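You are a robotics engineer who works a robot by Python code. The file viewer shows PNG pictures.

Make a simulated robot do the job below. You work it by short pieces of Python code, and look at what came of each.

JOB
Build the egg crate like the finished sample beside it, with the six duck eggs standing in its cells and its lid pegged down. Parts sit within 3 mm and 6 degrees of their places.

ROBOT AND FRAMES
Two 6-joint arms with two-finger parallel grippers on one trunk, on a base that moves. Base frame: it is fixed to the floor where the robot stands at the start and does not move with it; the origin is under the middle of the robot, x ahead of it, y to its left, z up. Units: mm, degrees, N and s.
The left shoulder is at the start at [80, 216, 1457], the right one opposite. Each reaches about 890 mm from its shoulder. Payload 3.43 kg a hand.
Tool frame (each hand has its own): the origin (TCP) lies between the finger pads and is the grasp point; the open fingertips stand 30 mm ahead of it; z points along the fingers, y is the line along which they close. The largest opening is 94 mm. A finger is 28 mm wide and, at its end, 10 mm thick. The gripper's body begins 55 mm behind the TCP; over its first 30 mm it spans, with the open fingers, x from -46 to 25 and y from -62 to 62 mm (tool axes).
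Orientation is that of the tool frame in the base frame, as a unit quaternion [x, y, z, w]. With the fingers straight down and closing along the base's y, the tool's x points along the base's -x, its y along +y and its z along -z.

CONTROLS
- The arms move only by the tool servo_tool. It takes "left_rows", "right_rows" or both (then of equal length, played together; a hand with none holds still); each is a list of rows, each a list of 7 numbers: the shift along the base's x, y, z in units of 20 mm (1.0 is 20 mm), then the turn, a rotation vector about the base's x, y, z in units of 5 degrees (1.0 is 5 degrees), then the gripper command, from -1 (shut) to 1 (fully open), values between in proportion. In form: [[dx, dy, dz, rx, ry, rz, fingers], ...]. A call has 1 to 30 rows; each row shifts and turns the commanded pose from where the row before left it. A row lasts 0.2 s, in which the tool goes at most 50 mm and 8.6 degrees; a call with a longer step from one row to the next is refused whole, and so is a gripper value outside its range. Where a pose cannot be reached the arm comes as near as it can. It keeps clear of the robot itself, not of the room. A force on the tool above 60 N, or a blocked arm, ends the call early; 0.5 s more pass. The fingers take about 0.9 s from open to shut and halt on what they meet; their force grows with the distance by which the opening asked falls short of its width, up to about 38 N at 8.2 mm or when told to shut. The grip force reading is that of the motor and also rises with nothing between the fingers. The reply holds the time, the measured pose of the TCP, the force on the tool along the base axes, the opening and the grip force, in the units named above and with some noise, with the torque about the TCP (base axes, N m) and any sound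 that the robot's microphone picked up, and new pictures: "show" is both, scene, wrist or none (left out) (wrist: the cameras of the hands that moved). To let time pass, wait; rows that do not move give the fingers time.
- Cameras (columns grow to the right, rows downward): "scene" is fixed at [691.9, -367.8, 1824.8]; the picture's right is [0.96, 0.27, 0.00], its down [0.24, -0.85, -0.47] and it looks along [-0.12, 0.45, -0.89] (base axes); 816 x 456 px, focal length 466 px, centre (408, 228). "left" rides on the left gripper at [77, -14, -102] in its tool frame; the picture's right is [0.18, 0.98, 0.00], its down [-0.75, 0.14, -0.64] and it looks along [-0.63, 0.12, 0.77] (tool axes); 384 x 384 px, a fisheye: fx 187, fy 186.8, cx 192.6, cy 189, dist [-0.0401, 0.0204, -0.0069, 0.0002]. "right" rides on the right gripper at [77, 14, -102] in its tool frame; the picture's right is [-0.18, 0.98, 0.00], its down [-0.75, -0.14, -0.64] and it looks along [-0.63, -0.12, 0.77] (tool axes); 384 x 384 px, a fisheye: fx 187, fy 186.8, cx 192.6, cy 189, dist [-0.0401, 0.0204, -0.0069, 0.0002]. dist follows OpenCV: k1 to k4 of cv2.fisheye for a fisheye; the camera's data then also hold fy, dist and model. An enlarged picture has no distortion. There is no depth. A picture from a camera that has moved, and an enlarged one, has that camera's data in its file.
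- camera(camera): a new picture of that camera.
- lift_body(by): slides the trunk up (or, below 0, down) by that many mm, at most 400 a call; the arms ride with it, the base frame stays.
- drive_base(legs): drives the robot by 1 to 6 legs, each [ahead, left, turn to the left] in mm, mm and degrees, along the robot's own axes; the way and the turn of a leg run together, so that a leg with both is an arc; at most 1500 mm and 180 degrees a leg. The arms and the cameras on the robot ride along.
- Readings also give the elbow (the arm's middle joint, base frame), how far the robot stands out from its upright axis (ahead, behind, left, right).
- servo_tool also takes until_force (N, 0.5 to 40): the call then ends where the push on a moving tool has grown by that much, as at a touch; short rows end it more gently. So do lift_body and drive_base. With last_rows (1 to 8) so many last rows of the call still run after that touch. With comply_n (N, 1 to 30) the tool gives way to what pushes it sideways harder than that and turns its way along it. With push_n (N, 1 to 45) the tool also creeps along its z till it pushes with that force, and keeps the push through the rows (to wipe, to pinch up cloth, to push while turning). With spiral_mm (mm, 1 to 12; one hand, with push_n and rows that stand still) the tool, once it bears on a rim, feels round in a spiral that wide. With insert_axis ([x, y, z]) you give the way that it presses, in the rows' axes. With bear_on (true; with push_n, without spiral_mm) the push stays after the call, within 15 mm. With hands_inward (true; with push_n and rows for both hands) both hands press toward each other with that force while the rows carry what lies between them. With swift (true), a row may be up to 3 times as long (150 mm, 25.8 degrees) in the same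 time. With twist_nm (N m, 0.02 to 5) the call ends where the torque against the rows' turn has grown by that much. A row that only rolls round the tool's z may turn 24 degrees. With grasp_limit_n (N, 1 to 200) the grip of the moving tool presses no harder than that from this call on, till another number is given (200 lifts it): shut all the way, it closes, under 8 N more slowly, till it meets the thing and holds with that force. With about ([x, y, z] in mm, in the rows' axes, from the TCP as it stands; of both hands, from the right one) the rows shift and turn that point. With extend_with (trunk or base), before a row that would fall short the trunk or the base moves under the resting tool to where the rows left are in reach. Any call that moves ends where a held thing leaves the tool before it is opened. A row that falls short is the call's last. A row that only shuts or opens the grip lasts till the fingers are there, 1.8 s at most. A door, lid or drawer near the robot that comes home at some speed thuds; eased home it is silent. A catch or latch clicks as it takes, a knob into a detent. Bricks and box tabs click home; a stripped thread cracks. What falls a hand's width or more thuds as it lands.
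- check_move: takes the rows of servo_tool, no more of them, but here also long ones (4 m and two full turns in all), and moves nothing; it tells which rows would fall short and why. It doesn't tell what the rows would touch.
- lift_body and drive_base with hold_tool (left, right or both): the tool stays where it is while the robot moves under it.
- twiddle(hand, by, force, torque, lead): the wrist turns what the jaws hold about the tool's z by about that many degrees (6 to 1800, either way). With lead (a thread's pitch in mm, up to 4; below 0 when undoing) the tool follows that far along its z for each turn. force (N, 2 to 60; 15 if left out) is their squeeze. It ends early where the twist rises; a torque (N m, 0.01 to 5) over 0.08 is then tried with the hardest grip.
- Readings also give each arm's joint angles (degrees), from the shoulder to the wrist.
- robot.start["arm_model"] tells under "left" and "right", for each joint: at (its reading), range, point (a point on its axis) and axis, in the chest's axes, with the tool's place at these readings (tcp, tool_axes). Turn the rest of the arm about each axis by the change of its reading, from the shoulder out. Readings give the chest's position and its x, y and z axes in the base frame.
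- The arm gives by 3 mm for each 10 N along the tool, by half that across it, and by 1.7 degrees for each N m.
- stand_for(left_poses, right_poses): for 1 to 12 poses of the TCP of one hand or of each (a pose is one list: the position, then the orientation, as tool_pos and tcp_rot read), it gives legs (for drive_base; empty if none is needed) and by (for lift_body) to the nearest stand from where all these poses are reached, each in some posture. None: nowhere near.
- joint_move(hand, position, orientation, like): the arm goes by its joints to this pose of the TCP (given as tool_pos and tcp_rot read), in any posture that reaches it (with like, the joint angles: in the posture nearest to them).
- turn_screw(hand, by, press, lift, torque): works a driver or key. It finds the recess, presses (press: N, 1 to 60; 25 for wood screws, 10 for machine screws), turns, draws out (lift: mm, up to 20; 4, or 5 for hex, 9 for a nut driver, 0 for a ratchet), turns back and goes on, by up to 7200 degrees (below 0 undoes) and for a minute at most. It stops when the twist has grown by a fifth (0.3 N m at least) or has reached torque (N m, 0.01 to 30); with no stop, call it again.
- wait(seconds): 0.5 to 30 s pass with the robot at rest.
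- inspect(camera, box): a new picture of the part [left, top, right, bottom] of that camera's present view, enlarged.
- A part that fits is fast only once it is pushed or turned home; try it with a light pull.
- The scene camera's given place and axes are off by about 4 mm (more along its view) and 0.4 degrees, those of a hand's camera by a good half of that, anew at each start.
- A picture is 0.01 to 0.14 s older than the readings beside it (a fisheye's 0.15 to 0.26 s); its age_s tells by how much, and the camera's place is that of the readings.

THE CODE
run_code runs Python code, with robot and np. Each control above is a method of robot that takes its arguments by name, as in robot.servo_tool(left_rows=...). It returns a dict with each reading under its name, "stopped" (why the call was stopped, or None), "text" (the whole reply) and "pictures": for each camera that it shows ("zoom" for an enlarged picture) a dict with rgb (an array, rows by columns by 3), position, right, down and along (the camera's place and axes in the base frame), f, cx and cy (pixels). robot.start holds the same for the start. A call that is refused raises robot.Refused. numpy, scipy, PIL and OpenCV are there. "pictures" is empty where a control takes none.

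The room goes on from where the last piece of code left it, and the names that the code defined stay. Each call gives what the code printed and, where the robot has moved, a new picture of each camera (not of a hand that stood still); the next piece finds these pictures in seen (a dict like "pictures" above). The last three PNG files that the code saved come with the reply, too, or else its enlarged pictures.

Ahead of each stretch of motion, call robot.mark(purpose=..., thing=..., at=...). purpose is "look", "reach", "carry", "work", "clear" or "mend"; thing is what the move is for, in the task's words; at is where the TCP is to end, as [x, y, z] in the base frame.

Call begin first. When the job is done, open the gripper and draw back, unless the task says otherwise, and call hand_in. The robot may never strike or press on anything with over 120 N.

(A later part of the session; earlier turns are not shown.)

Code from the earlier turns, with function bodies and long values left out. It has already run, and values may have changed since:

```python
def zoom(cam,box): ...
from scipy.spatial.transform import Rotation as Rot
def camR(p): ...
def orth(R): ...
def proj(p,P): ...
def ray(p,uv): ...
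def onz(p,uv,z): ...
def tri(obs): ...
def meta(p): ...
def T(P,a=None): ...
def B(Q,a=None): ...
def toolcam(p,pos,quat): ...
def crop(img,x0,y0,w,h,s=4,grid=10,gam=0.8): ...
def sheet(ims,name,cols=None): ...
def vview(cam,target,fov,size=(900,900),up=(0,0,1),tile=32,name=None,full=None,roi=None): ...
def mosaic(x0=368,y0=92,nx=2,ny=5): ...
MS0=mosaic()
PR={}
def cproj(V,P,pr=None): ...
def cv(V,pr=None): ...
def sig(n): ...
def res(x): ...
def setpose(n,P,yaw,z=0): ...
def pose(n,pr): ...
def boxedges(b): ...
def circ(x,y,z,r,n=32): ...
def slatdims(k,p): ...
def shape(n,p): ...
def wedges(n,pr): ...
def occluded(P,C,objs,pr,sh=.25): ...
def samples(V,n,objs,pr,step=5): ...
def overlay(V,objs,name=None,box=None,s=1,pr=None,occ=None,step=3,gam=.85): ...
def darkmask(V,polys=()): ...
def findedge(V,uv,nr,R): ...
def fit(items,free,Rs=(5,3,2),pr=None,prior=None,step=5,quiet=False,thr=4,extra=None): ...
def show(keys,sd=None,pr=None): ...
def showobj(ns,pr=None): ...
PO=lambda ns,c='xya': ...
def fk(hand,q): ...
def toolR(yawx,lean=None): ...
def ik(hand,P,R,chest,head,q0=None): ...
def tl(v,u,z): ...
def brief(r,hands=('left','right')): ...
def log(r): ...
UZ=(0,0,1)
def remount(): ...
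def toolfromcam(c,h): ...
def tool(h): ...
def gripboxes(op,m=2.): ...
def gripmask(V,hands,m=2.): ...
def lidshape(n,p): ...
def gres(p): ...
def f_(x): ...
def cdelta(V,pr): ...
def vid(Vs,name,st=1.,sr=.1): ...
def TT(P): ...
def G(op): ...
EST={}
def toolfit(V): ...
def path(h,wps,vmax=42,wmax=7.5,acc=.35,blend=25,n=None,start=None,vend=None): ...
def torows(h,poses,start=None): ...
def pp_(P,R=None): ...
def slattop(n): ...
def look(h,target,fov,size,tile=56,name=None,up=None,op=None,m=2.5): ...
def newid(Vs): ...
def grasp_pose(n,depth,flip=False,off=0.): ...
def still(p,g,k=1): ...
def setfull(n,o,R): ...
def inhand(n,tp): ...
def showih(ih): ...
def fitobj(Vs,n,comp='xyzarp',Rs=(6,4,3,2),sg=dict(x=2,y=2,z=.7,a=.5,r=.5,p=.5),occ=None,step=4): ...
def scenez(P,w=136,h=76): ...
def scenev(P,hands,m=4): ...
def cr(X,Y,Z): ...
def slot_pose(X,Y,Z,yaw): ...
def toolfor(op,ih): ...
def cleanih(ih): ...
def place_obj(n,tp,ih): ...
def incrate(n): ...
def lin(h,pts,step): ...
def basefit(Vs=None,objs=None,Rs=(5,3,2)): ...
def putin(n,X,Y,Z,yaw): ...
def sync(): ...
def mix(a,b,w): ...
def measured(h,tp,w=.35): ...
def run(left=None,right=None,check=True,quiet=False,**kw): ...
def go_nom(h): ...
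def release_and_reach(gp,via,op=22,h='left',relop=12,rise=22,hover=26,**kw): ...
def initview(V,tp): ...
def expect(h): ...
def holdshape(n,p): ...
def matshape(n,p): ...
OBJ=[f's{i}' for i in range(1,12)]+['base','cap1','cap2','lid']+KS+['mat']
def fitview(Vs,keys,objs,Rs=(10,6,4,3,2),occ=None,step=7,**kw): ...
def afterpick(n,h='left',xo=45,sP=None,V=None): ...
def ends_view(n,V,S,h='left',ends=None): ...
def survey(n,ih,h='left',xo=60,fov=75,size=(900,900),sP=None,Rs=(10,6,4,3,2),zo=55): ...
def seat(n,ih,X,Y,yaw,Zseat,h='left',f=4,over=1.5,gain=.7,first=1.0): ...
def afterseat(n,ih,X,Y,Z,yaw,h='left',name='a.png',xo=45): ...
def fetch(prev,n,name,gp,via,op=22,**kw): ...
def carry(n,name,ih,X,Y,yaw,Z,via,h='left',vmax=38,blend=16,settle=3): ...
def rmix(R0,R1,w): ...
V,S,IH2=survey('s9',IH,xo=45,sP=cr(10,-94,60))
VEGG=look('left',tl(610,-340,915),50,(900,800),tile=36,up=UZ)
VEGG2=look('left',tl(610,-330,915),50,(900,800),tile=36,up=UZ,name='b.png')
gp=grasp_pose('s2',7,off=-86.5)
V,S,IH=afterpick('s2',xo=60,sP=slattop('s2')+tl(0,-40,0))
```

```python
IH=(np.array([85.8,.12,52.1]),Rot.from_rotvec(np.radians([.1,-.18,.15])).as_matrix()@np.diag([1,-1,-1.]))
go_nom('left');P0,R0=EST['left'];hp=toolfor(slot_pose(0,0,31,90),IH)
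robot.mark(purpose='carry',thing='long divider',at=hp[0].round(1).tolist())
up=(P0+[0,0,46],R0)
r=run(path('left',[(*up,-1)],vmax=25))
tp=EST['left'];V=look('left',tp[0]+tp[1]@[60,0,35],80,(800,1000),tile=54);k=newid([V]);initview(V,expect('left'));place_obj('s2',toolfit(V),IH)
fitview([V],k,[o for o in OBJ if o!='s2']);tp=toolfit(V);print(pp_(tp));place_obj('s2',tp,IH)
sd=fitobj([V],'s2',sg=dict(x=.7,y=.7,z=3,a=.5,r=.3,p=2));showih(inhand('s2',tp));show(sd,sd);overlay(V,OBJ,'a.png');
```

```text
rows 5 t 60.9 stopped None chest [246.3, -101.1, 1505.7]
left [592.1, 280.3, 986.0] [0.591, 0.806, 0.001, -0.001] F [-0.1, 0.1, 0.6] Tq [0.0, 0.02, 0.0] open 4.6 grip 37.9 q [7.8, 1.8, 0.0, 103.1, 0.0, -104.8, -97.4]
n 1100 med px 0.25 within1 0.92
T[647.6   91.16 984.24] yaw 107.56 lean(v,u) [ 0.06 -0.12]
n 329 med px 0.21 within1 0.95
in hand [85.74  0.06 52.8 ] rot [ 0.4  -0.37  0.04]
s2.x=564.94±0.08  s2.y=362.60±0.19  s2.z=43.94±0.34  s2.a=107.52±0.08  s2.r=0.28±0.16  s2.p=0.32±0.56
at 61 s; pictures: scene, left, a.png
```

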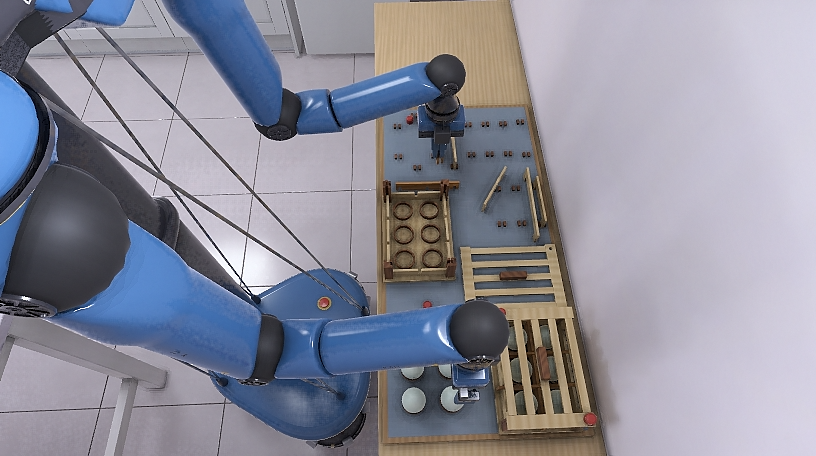

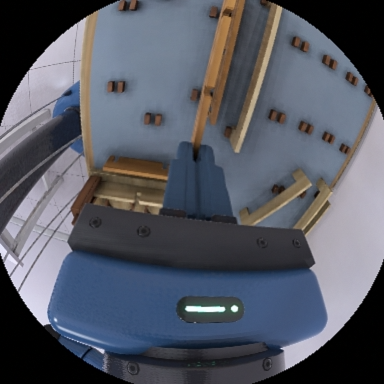

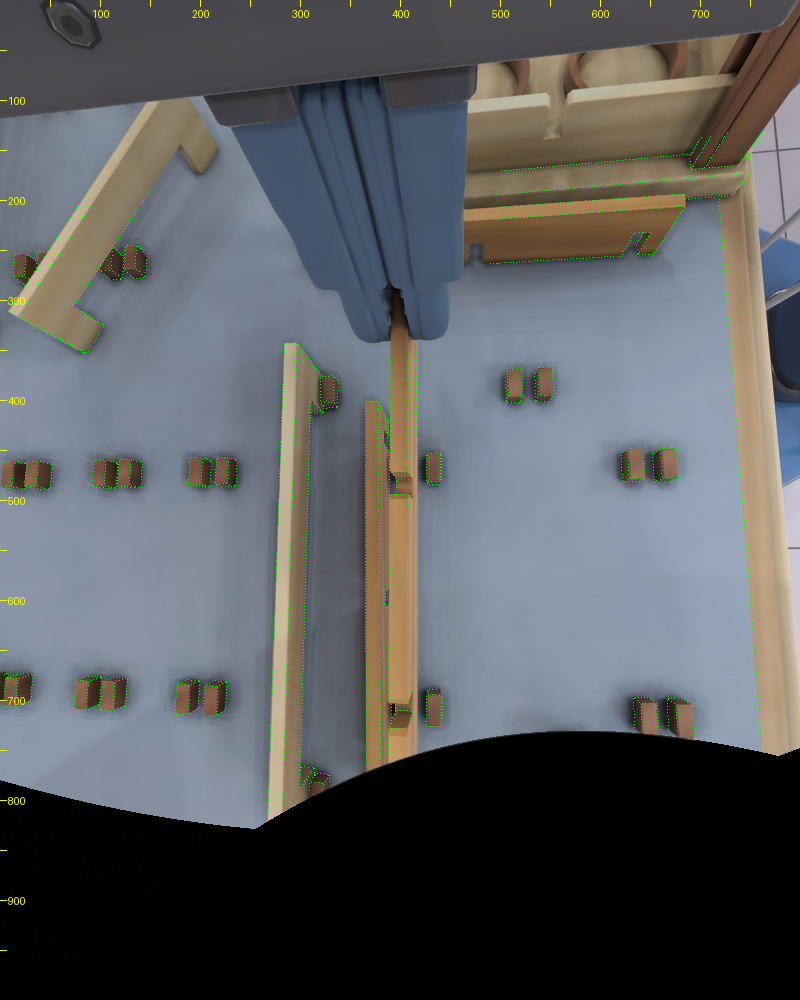

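```python
measured('left',tp)
IH=(np.array([85.78,.08,52.3]),Rot.from_rotvec(np.radians([.15,-.25,.08])).as_matrix()@np.diag([1,-1,-1.]))
r=carry('s2','long divider',IH,0,0,90,31.5,lambda P,R,hp:[(tl(598,52,1000),hp[1],-1),(hp[0]+tl(0,6,16),hp[1],-1)],vmax=34,blend=18)
V,S,IH2=survey('s2',IH,xo=55,sP=cr(0,-90,40));incrate('s2');overlay(V,OBJ,'a.png');overlay(S,OBJ,'b.png',(280,120,540,340),4);
```

```text
[[641, 86, 987], [625, 74, 992], [602, 54, 999], [597, 23, 1000], [597, -9, 1000], [596, -42, 1000], [596, -74, 999], [595, -107, 999], [594, -139, 999], [594, -164, 998], [594, -173, 989], [594, -176, 983]]
rows 15 t 63.9 stopped None chest [246.2, -101.2, 1505.7]
left [620.5, 10.1, 985.1] [0.591, 0.806, 0.0, 0.0] F [0.3, 0.8, -0.6] Tq [0.0, -0.01, 0.0] open 4.6 grip 38.2 q [-35.1, 3.9, 0.0, 100.3, -0.1, -104.1, -54.5]
n 2022 med px 0.48 within1 0.76
tool T[ 594.46 -175.81  983.56] yaw 107.54 lean(v,u) [ 0.24 -0.21] | aim T[ 593.89 -175.52  983.02] yaw 107.53 lean(v,u) [ 0.25 -0.15] | read T[ 591.83 -177.74  985.48] yaw 107.40 lean(v,u) [ 0.03 -0.15]
pred s2 ends [  0.6  103.41  32.03] [   0.62 -104.     32.05] mid [ 0.61 -0.29 32.04] yaw,pitch,roll [90.01  0.01 -0.06]
scene s2 ends [  0.65 103.35  32.03] [   0.38 -104.06   32.05] mid [ 0.52 -0.36 32.04] yaw,pitch,roll [89.92  0.01 -0.06]
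hand  s2 ends [  0.4  103.32  32.03] [   0.74 -104.09   32.05] mid [ 0.57 -0.38 32.04] yaw,pitch,roll [90.09  0.01 -0.06]
in hand [85.7   0.02 52.3 ] rot [ 0.15 -0.25  0.04]
s2 ends [  0.48 103.33  32.03] [   0.63 -104.08   32.05] mid [ 0.55 -0.38 32.04] yaw,pitch,roll [90.04  0.01 -0.06]
at 64 s; pictures: scene, left, a.png, b.png
```

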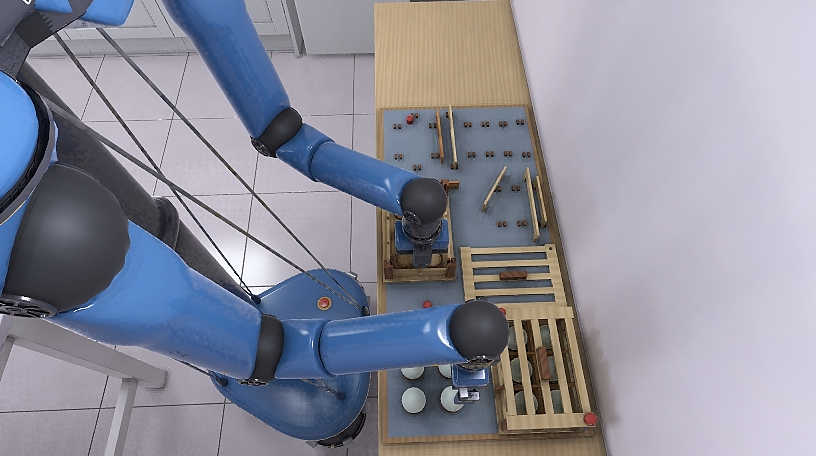

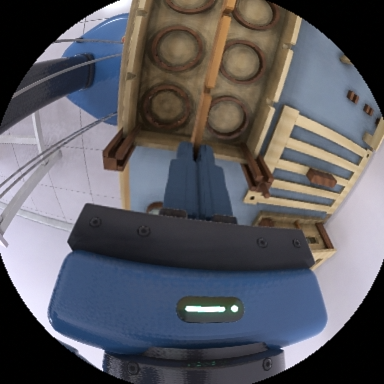

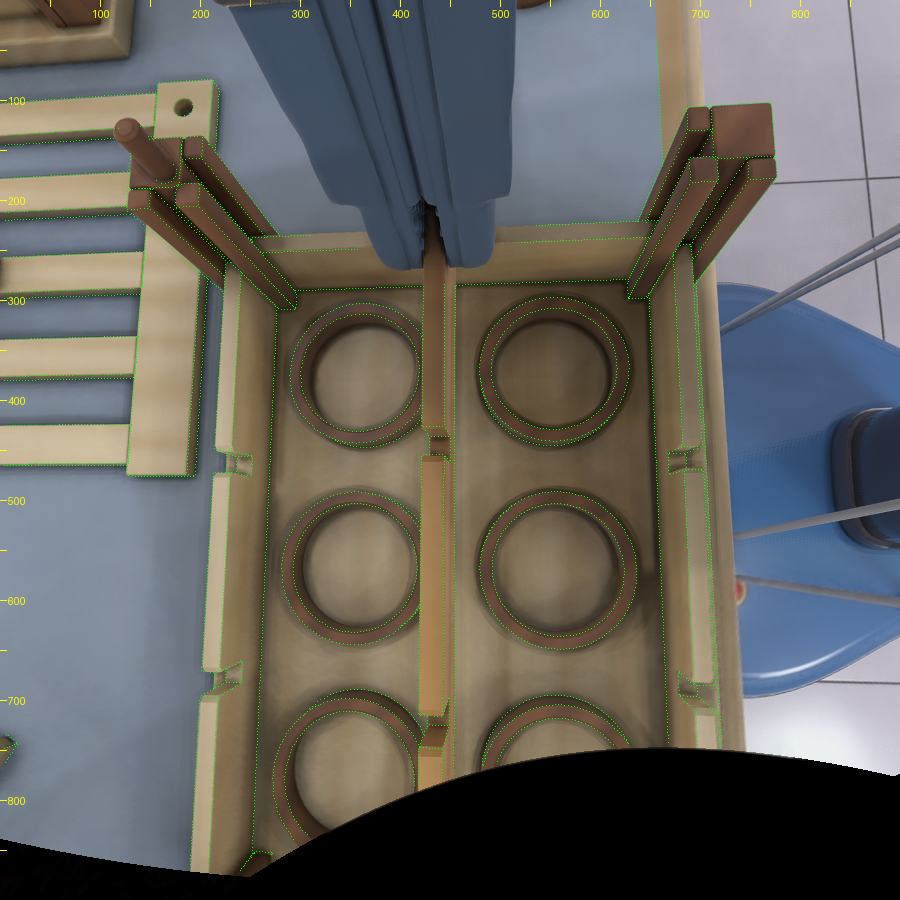

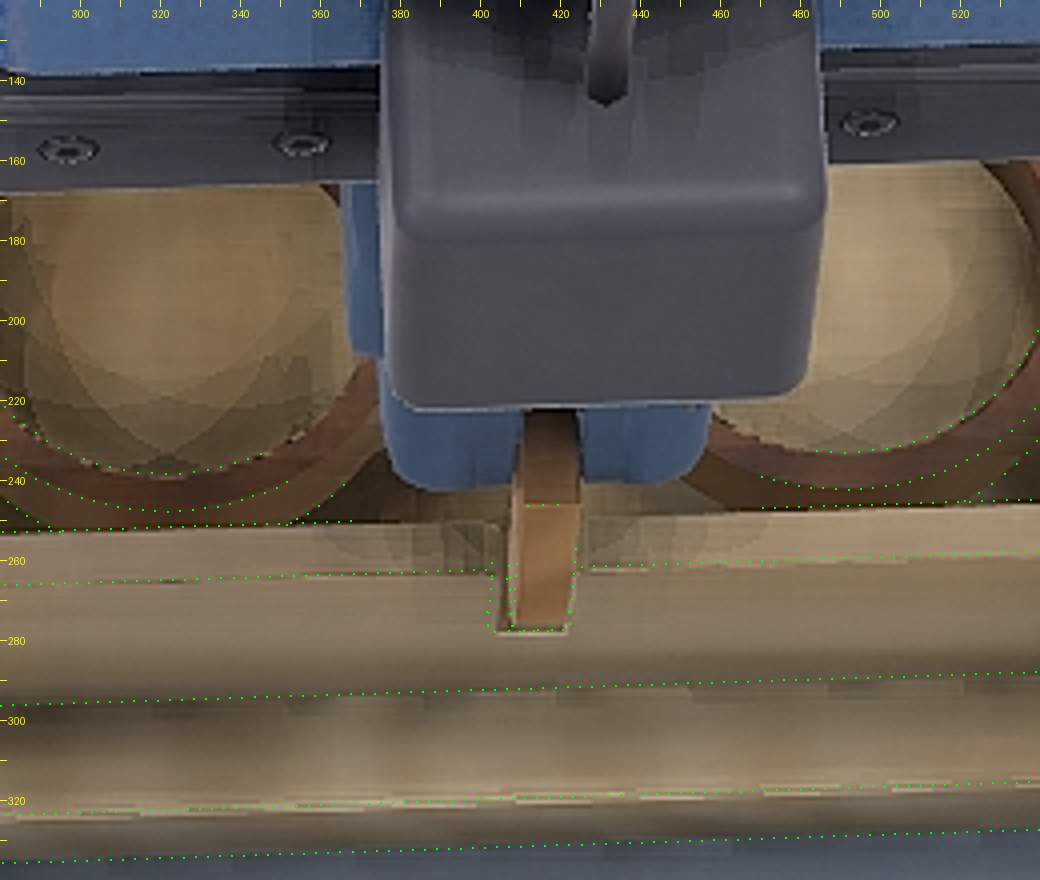

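```python
robot.mark(purpose='carry',thing='long divider',at=toolfor(slot_pose(0.4,-.3,6.3,90),IH2)[0].round(1).tolist())
got=seat('s2',IH2,0.3,-.3,90,6.3,f=2.5,over=0)
tp=EST['left'];V=look('left',tp[0]+tp[1]@[60,0,35],80,(900,900),tile=54);k=newid([V]);initview(V,expect('left'));place_obj('s2',toolfit(V),IH2)
fitview([V],k,[o for o in OBJ if o!='s2']);tp=toolfit(V);print(pp_(tp));measured('left',tp);place_obj('s2',tp,IH2)
sd=fitobj([V],'s2',sg=dict(x=.7,y=.7,z=3,a=.5,r=.3,p=2));showih(inhand('s2',tp));incrate('s2');overlay(V,OBJ,'a.png');
S=scenez(cr(0,-90,30));overlay(S,OBJ,'b.png',(280,120,540,340),4);
```

```text
rows 6 t 65.6 stopped None chest [246.3, -101.0, 1505.7]
left [618.7, 10.5, 958.8] [0.592, 0.806, 0.001, -0.001] F [-0.6, -0.5, -0.5] Tq [0.0, 0.01, 0.0] open 4.6 grip 37.9 q [-35.1, 3.4, 0.0, 96.3, -0.1, -99.6, -54.4]
bottom now at 4.8 wanted 6.3
n 1757 med px 0.49 within1 0.76
T[ 593.73 -175.3   958.41] yaw 107.51 lean(v,u) [ 0.29 -0.18]
n 357 med px 0.19 within1 0.96
in hand [85.68 -0.05 52.82] rot [ 0.48 -0.57  0.1 ]
s2 ends [ -0.15 103.87   5.92] [  -0.31 -103.54    6.93] mid [-0.23  0.16  6.42] yaw,pitch,roll [89.96  0.28  0.3 ]
at 66 s; pictures: scene, left, a.png, b.png
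```

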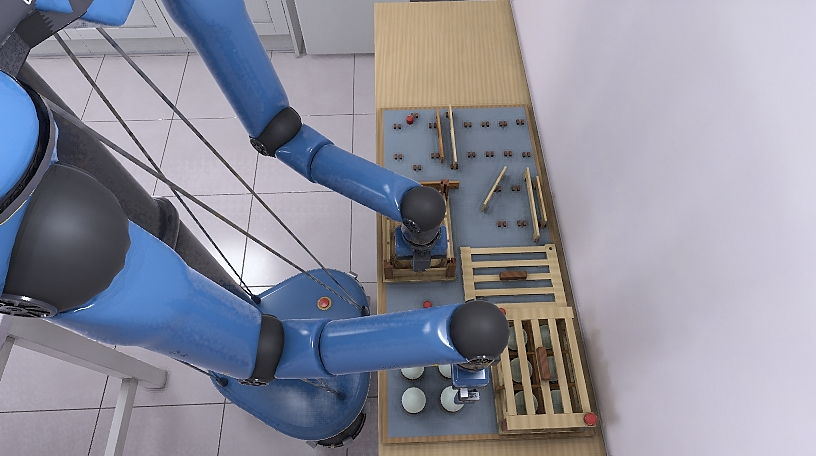

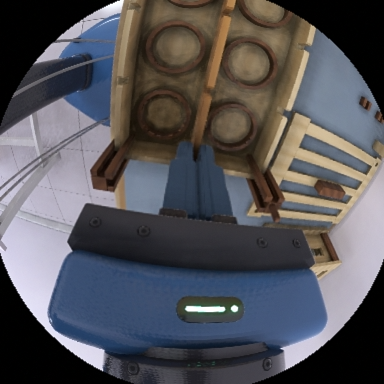

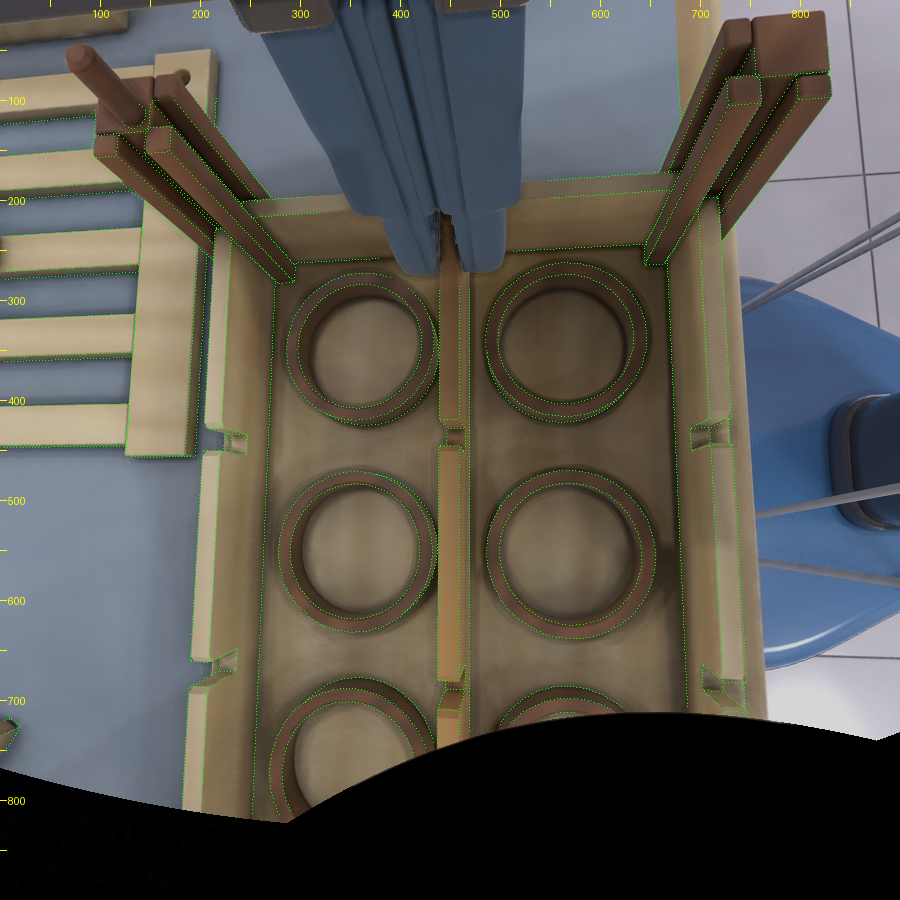

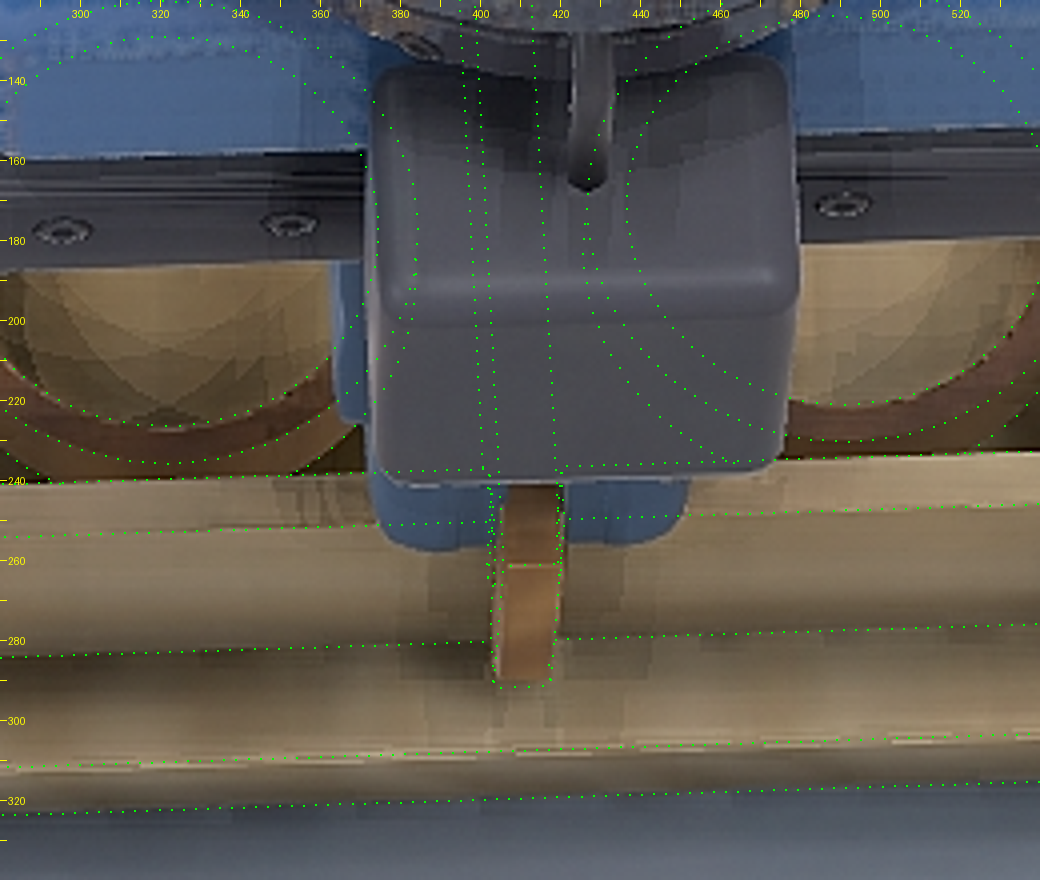

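```python
putin('s2',0.3,-.2,0,90)
gp=grasp_pose('s7',12,flip=True,off=-19);print(pp_(gp))
r=fetch('long divider','s7','first short divider',gp,lambda P:[(P+tl(0,12,30),EST['left'][1],G(14)),(tl(603,20,985),gp[1],G(15))],op=15,hover=22,rise=16)
V,S,IH=afterpick('s7',xo=35,sP=slattop('s7')+tl(0,-40,0));overlay(V,OBJ,'a.png');
S=scenez(cr(0,-50,30));overlay(S,OBJ,'b.png');
```

```text
T[604.28  37.81 933.59] yaw 196.92 lean(v,u) [0. 0.]
[[594, -175, 958], [594, -175, 969], [594, -163, 987], [595, -147, 988], [595, -132, 987], [596, -117, 987], [597, -102, 987], [598, -87, 987], [598, -72, 986], [599, -56, 986], [600, -41, 986], [601, -26, 986], [601, -11, 985], [602, 4, 985], [603, 20, 984], [604, 37, 962], [604, 38, 942], [604, 38, 934]]
rows 18 t 71.0 stopped None chest [246.2, -101.1, 1505.7]
left [566.1, 217.4, 935.1] [-0.146, 0.989, 0.001, -0.002] F [-0.1, -1.1, -0.8] Tq [0.0, -0.02, 0.0] open 3.8 grip 38.1 q [-0.9, -5.9, 0.0, 102.2, -0.2, -96.4, 0.7]
n 1140 med px 0.7 within1 0.73
tool T[604.56  37.52 934.72] yaw 196.95 lean(v,u) [0.32 0.09] | aim T[604.28  37.81 933.59] yaw 196.92 lean(v,u) [0. 0.] | read T[604.17  36.64 935.22] yaw 196.85 lean(v,u) [0.07 0.14]
n 328 med px 0.2 within1 0.96
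in hand [-18.69  -0.04  46.95] rot [ 0.47 -0.14  0.01]
at 71 s; pictures: scene, left, a.png, b.png
```

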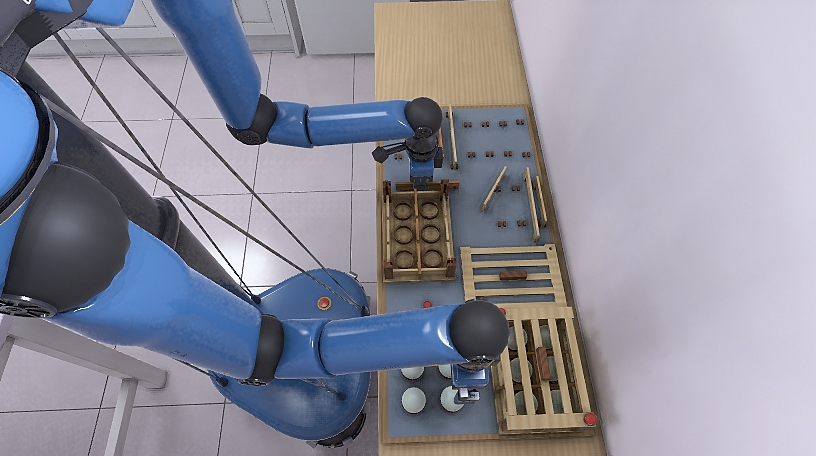

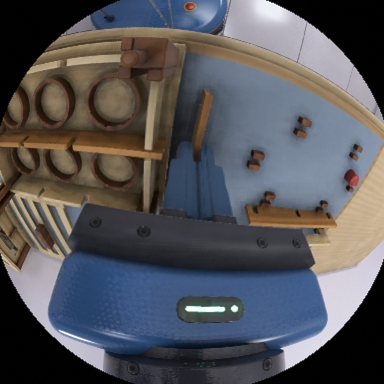

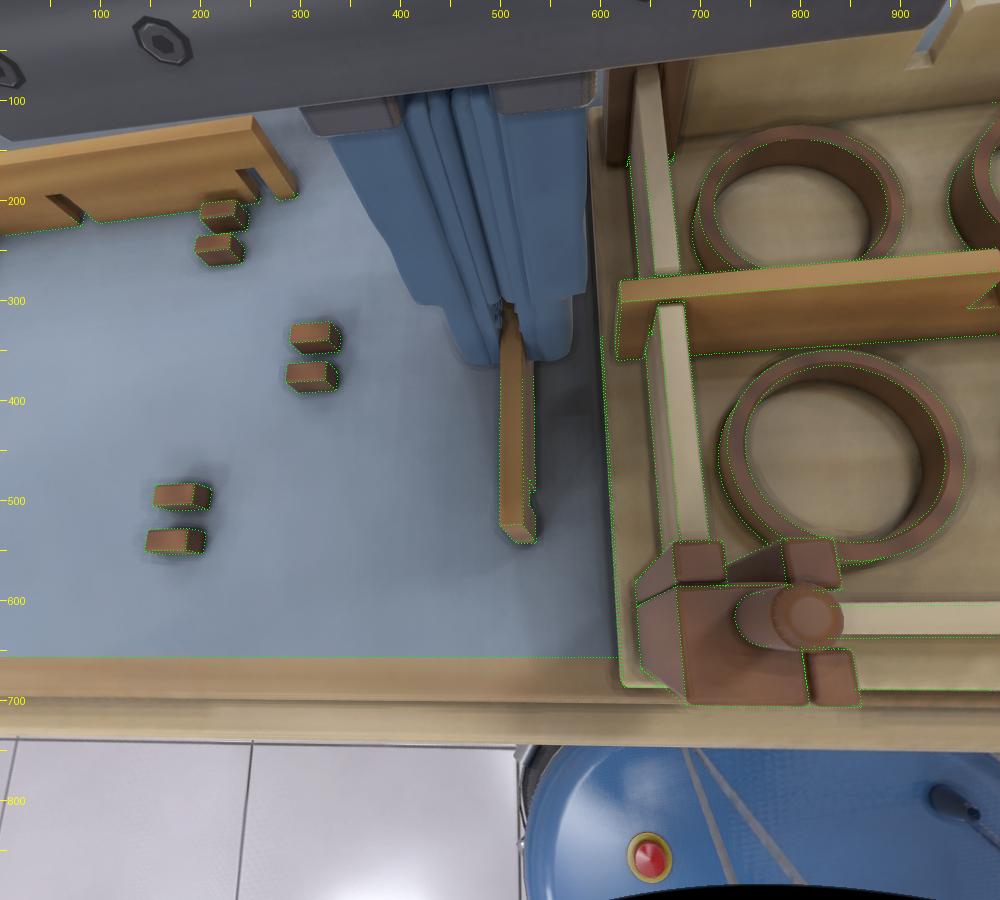

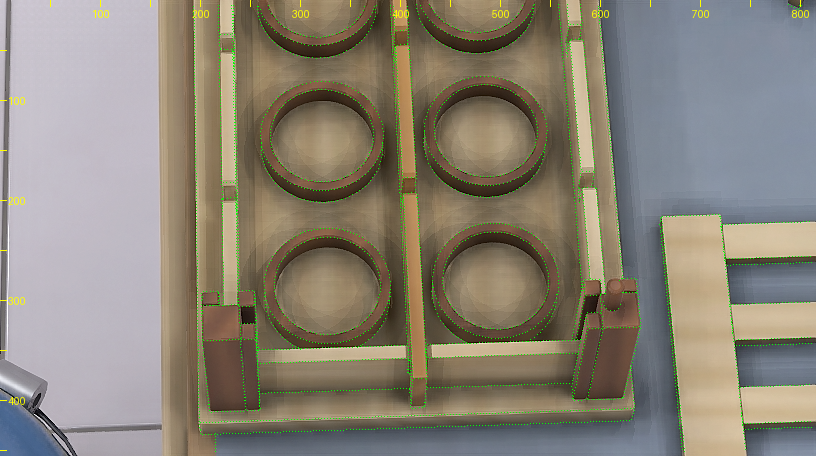

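```python
r=carry('s7','first short divider',IH,0,-30,0,31.5,lambda P,R,hp:[(P+[0,0,90],R,-1),(tl(600,-25,1024),hp[1],-1),(hp[0]+tl(0,3,16),hp[1],-1)],vmax=36,blend=14)
V,S,IH2=survey('s7',IH,xo=40,sP=cr(10,-30,40));incrate('s7');overlay(V,OBJ,'a.png')
def fitplaced(Vs,ns):
    "where the placed boards really sit within their play"
    for n in ns:
        fit([(W,[n],OBJ) for W in Vs],PO([n],'xy'),Rs=(3,2),prior={k:(PR[k],.5) for k in PO([n],'xy')},step=3,quiet=True)
        o,_=pose(n,PR);ob,Rb=pose('base',PR);q=Rb.T@(o-ob);print(n,q[:2],end='; ')
    print();sync()
fitplaced([V,S],['s1','s5','s2']);overlay(S,OBJ,'b.png',(150,100,650,350),2);
```

```text
[[604, 38, 943], [604, 38, 963], [604, 38, 995], [604, 34, 1023], [602, 3, 1024], [599, -29, 1023], [591, -59, 1013], [583, -88, 1003], [577, -111, 996], [575, -118, 985], [575, -120, 978]]
rows 14 t 73.9 stopped None chest [246.3, -101.2, 1505.7]
left [584.9, 57.7, 979.0] [-0.151, 0.989, 0.0, -0.001] F [-0.5, -1.2, -0.4] Tq [-0.02, 0.0, 0.0] open 3.8 grip 37.8 q [-29.0, -3.3, 0.0, 107.4, 0.1, -104.2, 29.4]
n 2127 med px 0.63 within1 0.7
tool T[ 575.98 -119.53  978.52] yaw 197.44 lean(v,u) [-0.12  0.25] | aim T[ 575.33 -119.61  978.07] yaw 197.46 lean(v,u) [0.14 0.08] | read T[ 574.04 -120.56  979.11] yaw 197.36 lean(v,u) [-0.07  0.12]
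pred s7 ends [ 74.21 -30.17  31.69] [-73.18 -30.12  32.11] mid [  0.51 -30.14  31.9 ] yaw,pitch,roll [-0.02  0.16 -0.26]
scene s7 ends [ 74.31 -30.12  31.69] [-73.08 -30.37  32.11] mid [  0.61 -30.24  31.9 ] yaw,pitch,roll [ 0.09  0.16 -0.26]
hand  s7 ends [ 74.17 -30.23  31.69] [-73.22 -30.09  32.11] mid [  0.47 -30.16  31.9 ] yaw,pitch,roll [-0.05  0.16 -0.26]
in hand [-18.69  -0.08  46.95] rot [ 0.14 -0.08 -0.  ]
s7 ends [ 74.21 -30.2   31.69] [-73.18 -30.17  32.11] mid [  0.51 -30.18  31.9 ] yaw,pitch,roll [-0.01  0.16 -0.26]
s1 [-63.74  -0.38]; s5 [63.87 -0.43]; s2 [0.09 0.21];
at 74 s; pictures: scene, left, a.png, b.png
```

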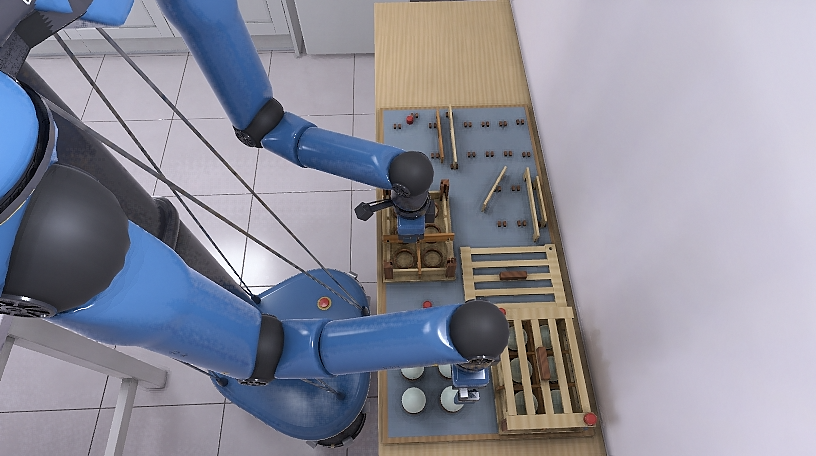

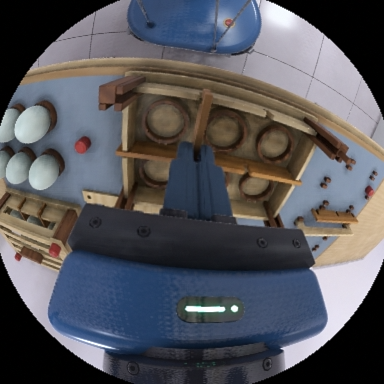

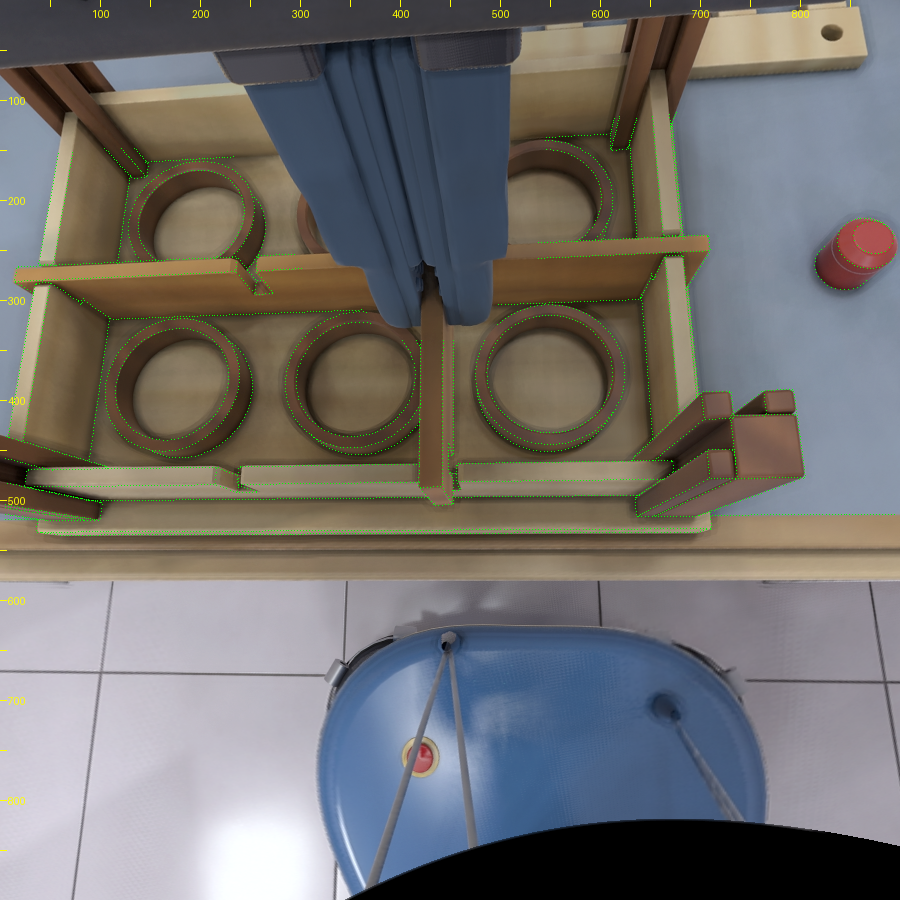

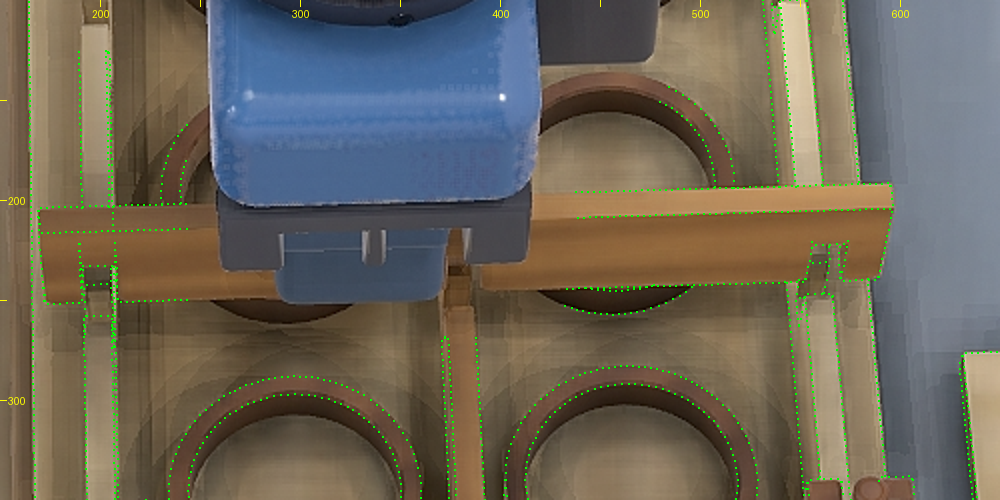

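```python
robot.mark(purpose='carry',thing='first short divider',at=toolfor(slot_pose(0,-30,0,0),IH2)[0].round(1).tolist())
got=seat('s7',IH2,-.1,-30.15,0,0,first=1.5)
V=afterseat('s7',IH2,0,-30,0,0,xo=35)
```

```text
rows 8 t 76.3 stopped stopped in row 8 (left hand): the force on the tool changed by as much as was asked; the commanded pose now lies on the row's line, as far along as the tool got chest [246.1, -101.1, 1505.6]
left [585.0, 57.1, 947.8] [-0.151, 0.989, 0.0, -0.001] F [0.1, -0.8, 0.6] Tq [-0.03, -0.02, -0.01] open 3.8 grip 38.6 q [-29.1, -3.8, 0.0, 102.1, 0.1, -98.5, 29.4]
bottom now at 0.7 wanted 0
n 1281 med px 0.54 within1 0.84
base moved [ 0.05 -0.04] -0.06 sd [0.02 0.03 0.01]
n 1394 med px 0.71 within1 0.69
tool T[ 575.2  -119.76  946.49] yaw 197.40 lean(v,u) [-0.05  0.18] | aim T[ 575.3  -119.61  947.3 ] yaw 197.45 lean(v,u) [0.01 0.16] | read T[ 573.88 -121.42  947.89] yaw 197.32 lean(v,u) [-0.11  0.21]
s7 ends [ 73.47 -30.32  -0.25] [-73.93 -30.34   0.01] mid [ -0.23 -30.33  -0.12] yaw,pitch,roll [ 0.01  0.1  -0.19]
at 76 s; pictures: scene, left, a.png
```

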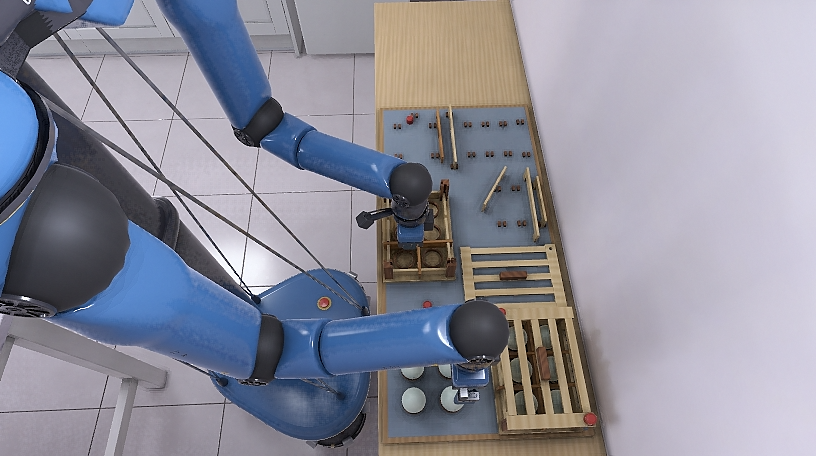

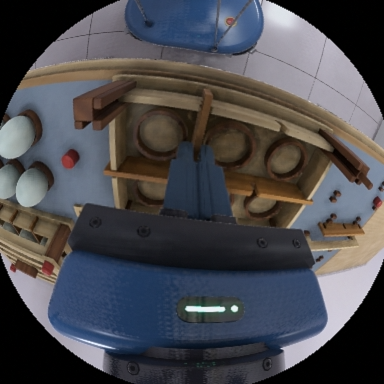

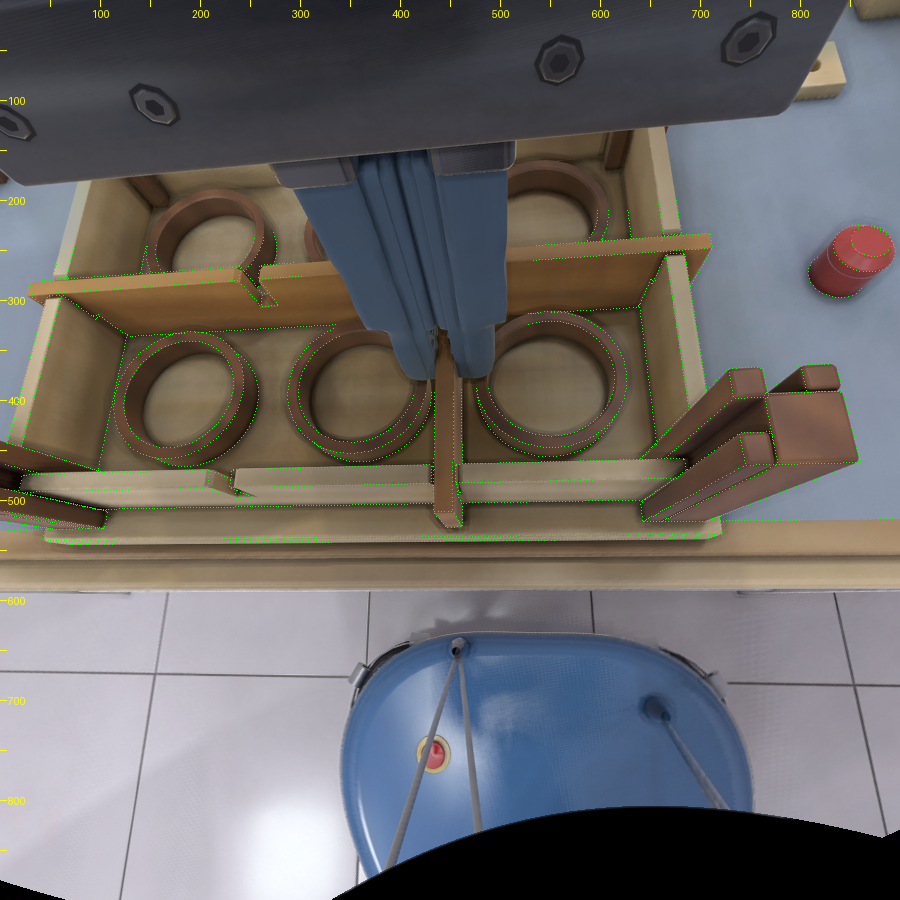

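```python
gp=grasp_pose('s3',12,off=19);print(pp_(gp))
r=fetch('first short divider','s3','second short divider',gp,lambda P:[(P+tl(2,15,40),EST['left'][1],G(14)),(tl(600,30,990),rmix(EST['left'][1],gp[1],.45),G(15))],op=15,hover=32,rise=20)
V,S,IH=afterpick('s3',xo=35,sP=slattop('s3')+tl(0,-30,0));overlay(V,OBJ,'a.png');
```

```text
T[661.91 202.35 933.59] yaw 108.38 lean(v,u) [0. 0.]
[[575, -120, 946], [575, -120, 958], [576, -110, 980], [580, -86, 987], [584, -61, 988], [589, -36, 988], [593, -12, 989], [597, 13, 990], [603, 38, 989], [612, 63, 988], [621, 89, 986], [631, 115, 984], [640, 141, 982], [649, 166, 980], [658, 192, 978], [662, 202, 962], [662, 202, 942], [662, 202, 934]]
rows 18 t 81.5 stopped None chest [246.3, -101.0, 1505.7]
left [569.6, 390.8, 934.2] [0.585, 0.811, 0.0, 0.0] F [0.3, 0.1, -0.2] Tq [-0.02, -0.01, 0.01] open 3.8 grip 38.2 q [23.2, 8.2, 0.0, 85.8, 0.0, -94.0, -111.9]
n 611 med px 0.36 within1 0.83
tool T[661.64 202.57 932.76] yaw 108.39 lean(v,u) [ 0.08 -0.  ] | aim T[661.91 202.35 933.59] yaw 108.38 lean(v,u) [0. 0.] | read T[659.08 201.69 934.21] yaw 108.39 lean(v,u) [-0.02  0.01]
n 270 med px 0.25 within1 0.94
in hand [-19.38   0.33  45.07] rot [-0.74 -0.13  0.  ]
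at 82 s; pictures: scene, left, a.png
```

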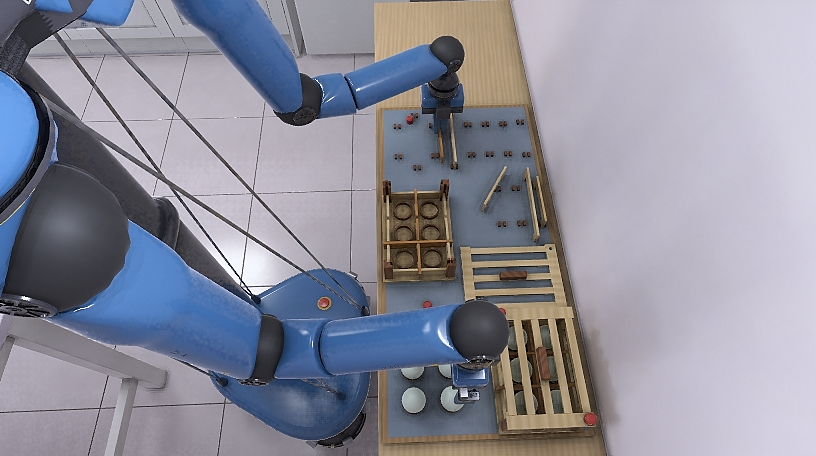

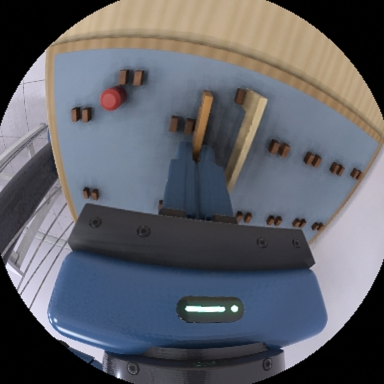

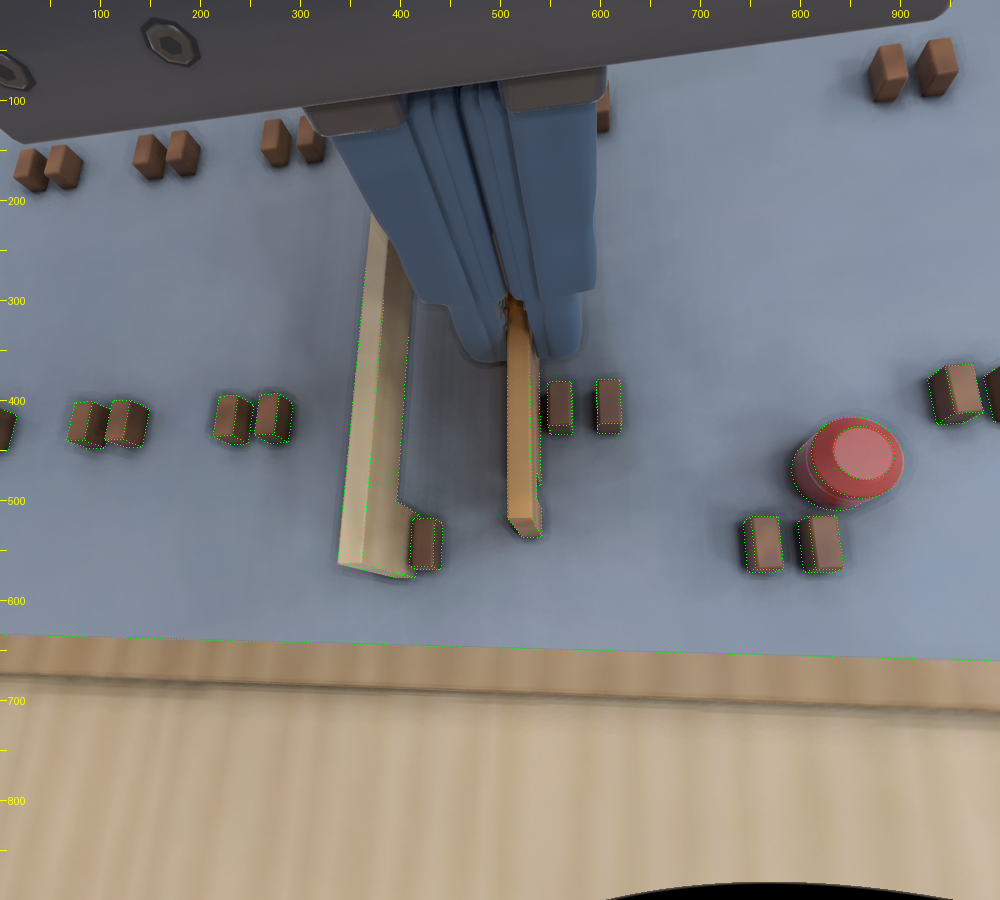

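```python
r=carry('s3','second short divider',IH,0,30,180,31.5,lambda P,R,hp:[(P+[0,0,50],R,-1),(P+tl(-15,-40,99),rmix(R,hp[1],.15),-1),(hp[0]+tl(3,22,57),hp[1],-1),(hp[0]+tl(0,0,22),hp[1],-1)],vmax=38,blend=16)
V,S,IH2=survey('s3',IH,xo=40,sP=cr(10,30,40));incrate('s3');overlay(V,OBJ,'a.png')
fitplaced([V,S],['s1','s5','s2']);overlay(S,OBJ,'b.png',(150,100,650,350),2);
```

```text
[[662, 202, 944], [662, 202, 967], [658, 191, 997], [649, 169, 1024], [642, 149, 1032], [636, 130, 1032], [629, 111, 1033], [622, 92, 1033], [616, 73, 1033], [609, 53, 1033], [602, 34, 1033], [596, 15, 1033], [589, -4, 1033], [583, -23, 1033], [577, -43, 1025], [575, -57, 1001], [575, -60, 984], [575, -60, 976]]
rows 21 t 85.8 stopped None chest [246.2, -101.1, 1505.7]
left [566.0, 113.1, 976.5] [-0.15, 0.989, -0.001, 0.0] F [0.3, -1.2, 0.3] Tq [-0.02, -0.04, 0.03] open 3.8 grip 38.3 q [-19.6, -7.5, 0.0, 111.3, 0.0, -103.7, 19.8]
n 2085 med px 0.61 within1 0.75
tool T[574.34 -60.78 976.21] yaw 197.27 lean(v,u) [-0.07  0.02] | aim T[574.67 -59.71 976.19] yaw 197.40 lean(v,u) [-0.22  0.08] | read T[573.25 -61.11 977.15] yaw 197.25 lean(v,u) [-0.06 -0.06]
pred s3 ends [-73.98  29.18  31.47] [73.41 28.85 31.61] mid [-0.29 29.01 31.54] yaw,pitch,roll [179.87   0.05  -0.16]
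scene s3 ends [-73.94  29.03  31.47] [73.45 28.81 31.61] mid [-0.25 28.92 31.54] yaw,pitch,roll [179.91   0.05  -0.16]
hand  s3 ends [-73.94  28.97  31.47] [73.45 28.65 31.61] mid [-0.24 28.81 31.54] yaw,pitch,roll [179.87   0.05  -0.16]
in hand [-19.43   0.17  45.07] rot [-0.22 -0.08 -0.01]
s3 ends [-73.94  28.99  31.47] [73.45 28.69 31.61] mid [-0.24 28.84 31.54] yaw,pitch,roll [179.88   0.05  -0.16]
s1 [-63.72  -0.42]; s5 [63.87 -0.31]; s2 [ 0.1  -0.43];
at 86 s; pictures: scene, left, a.png, b.png
```

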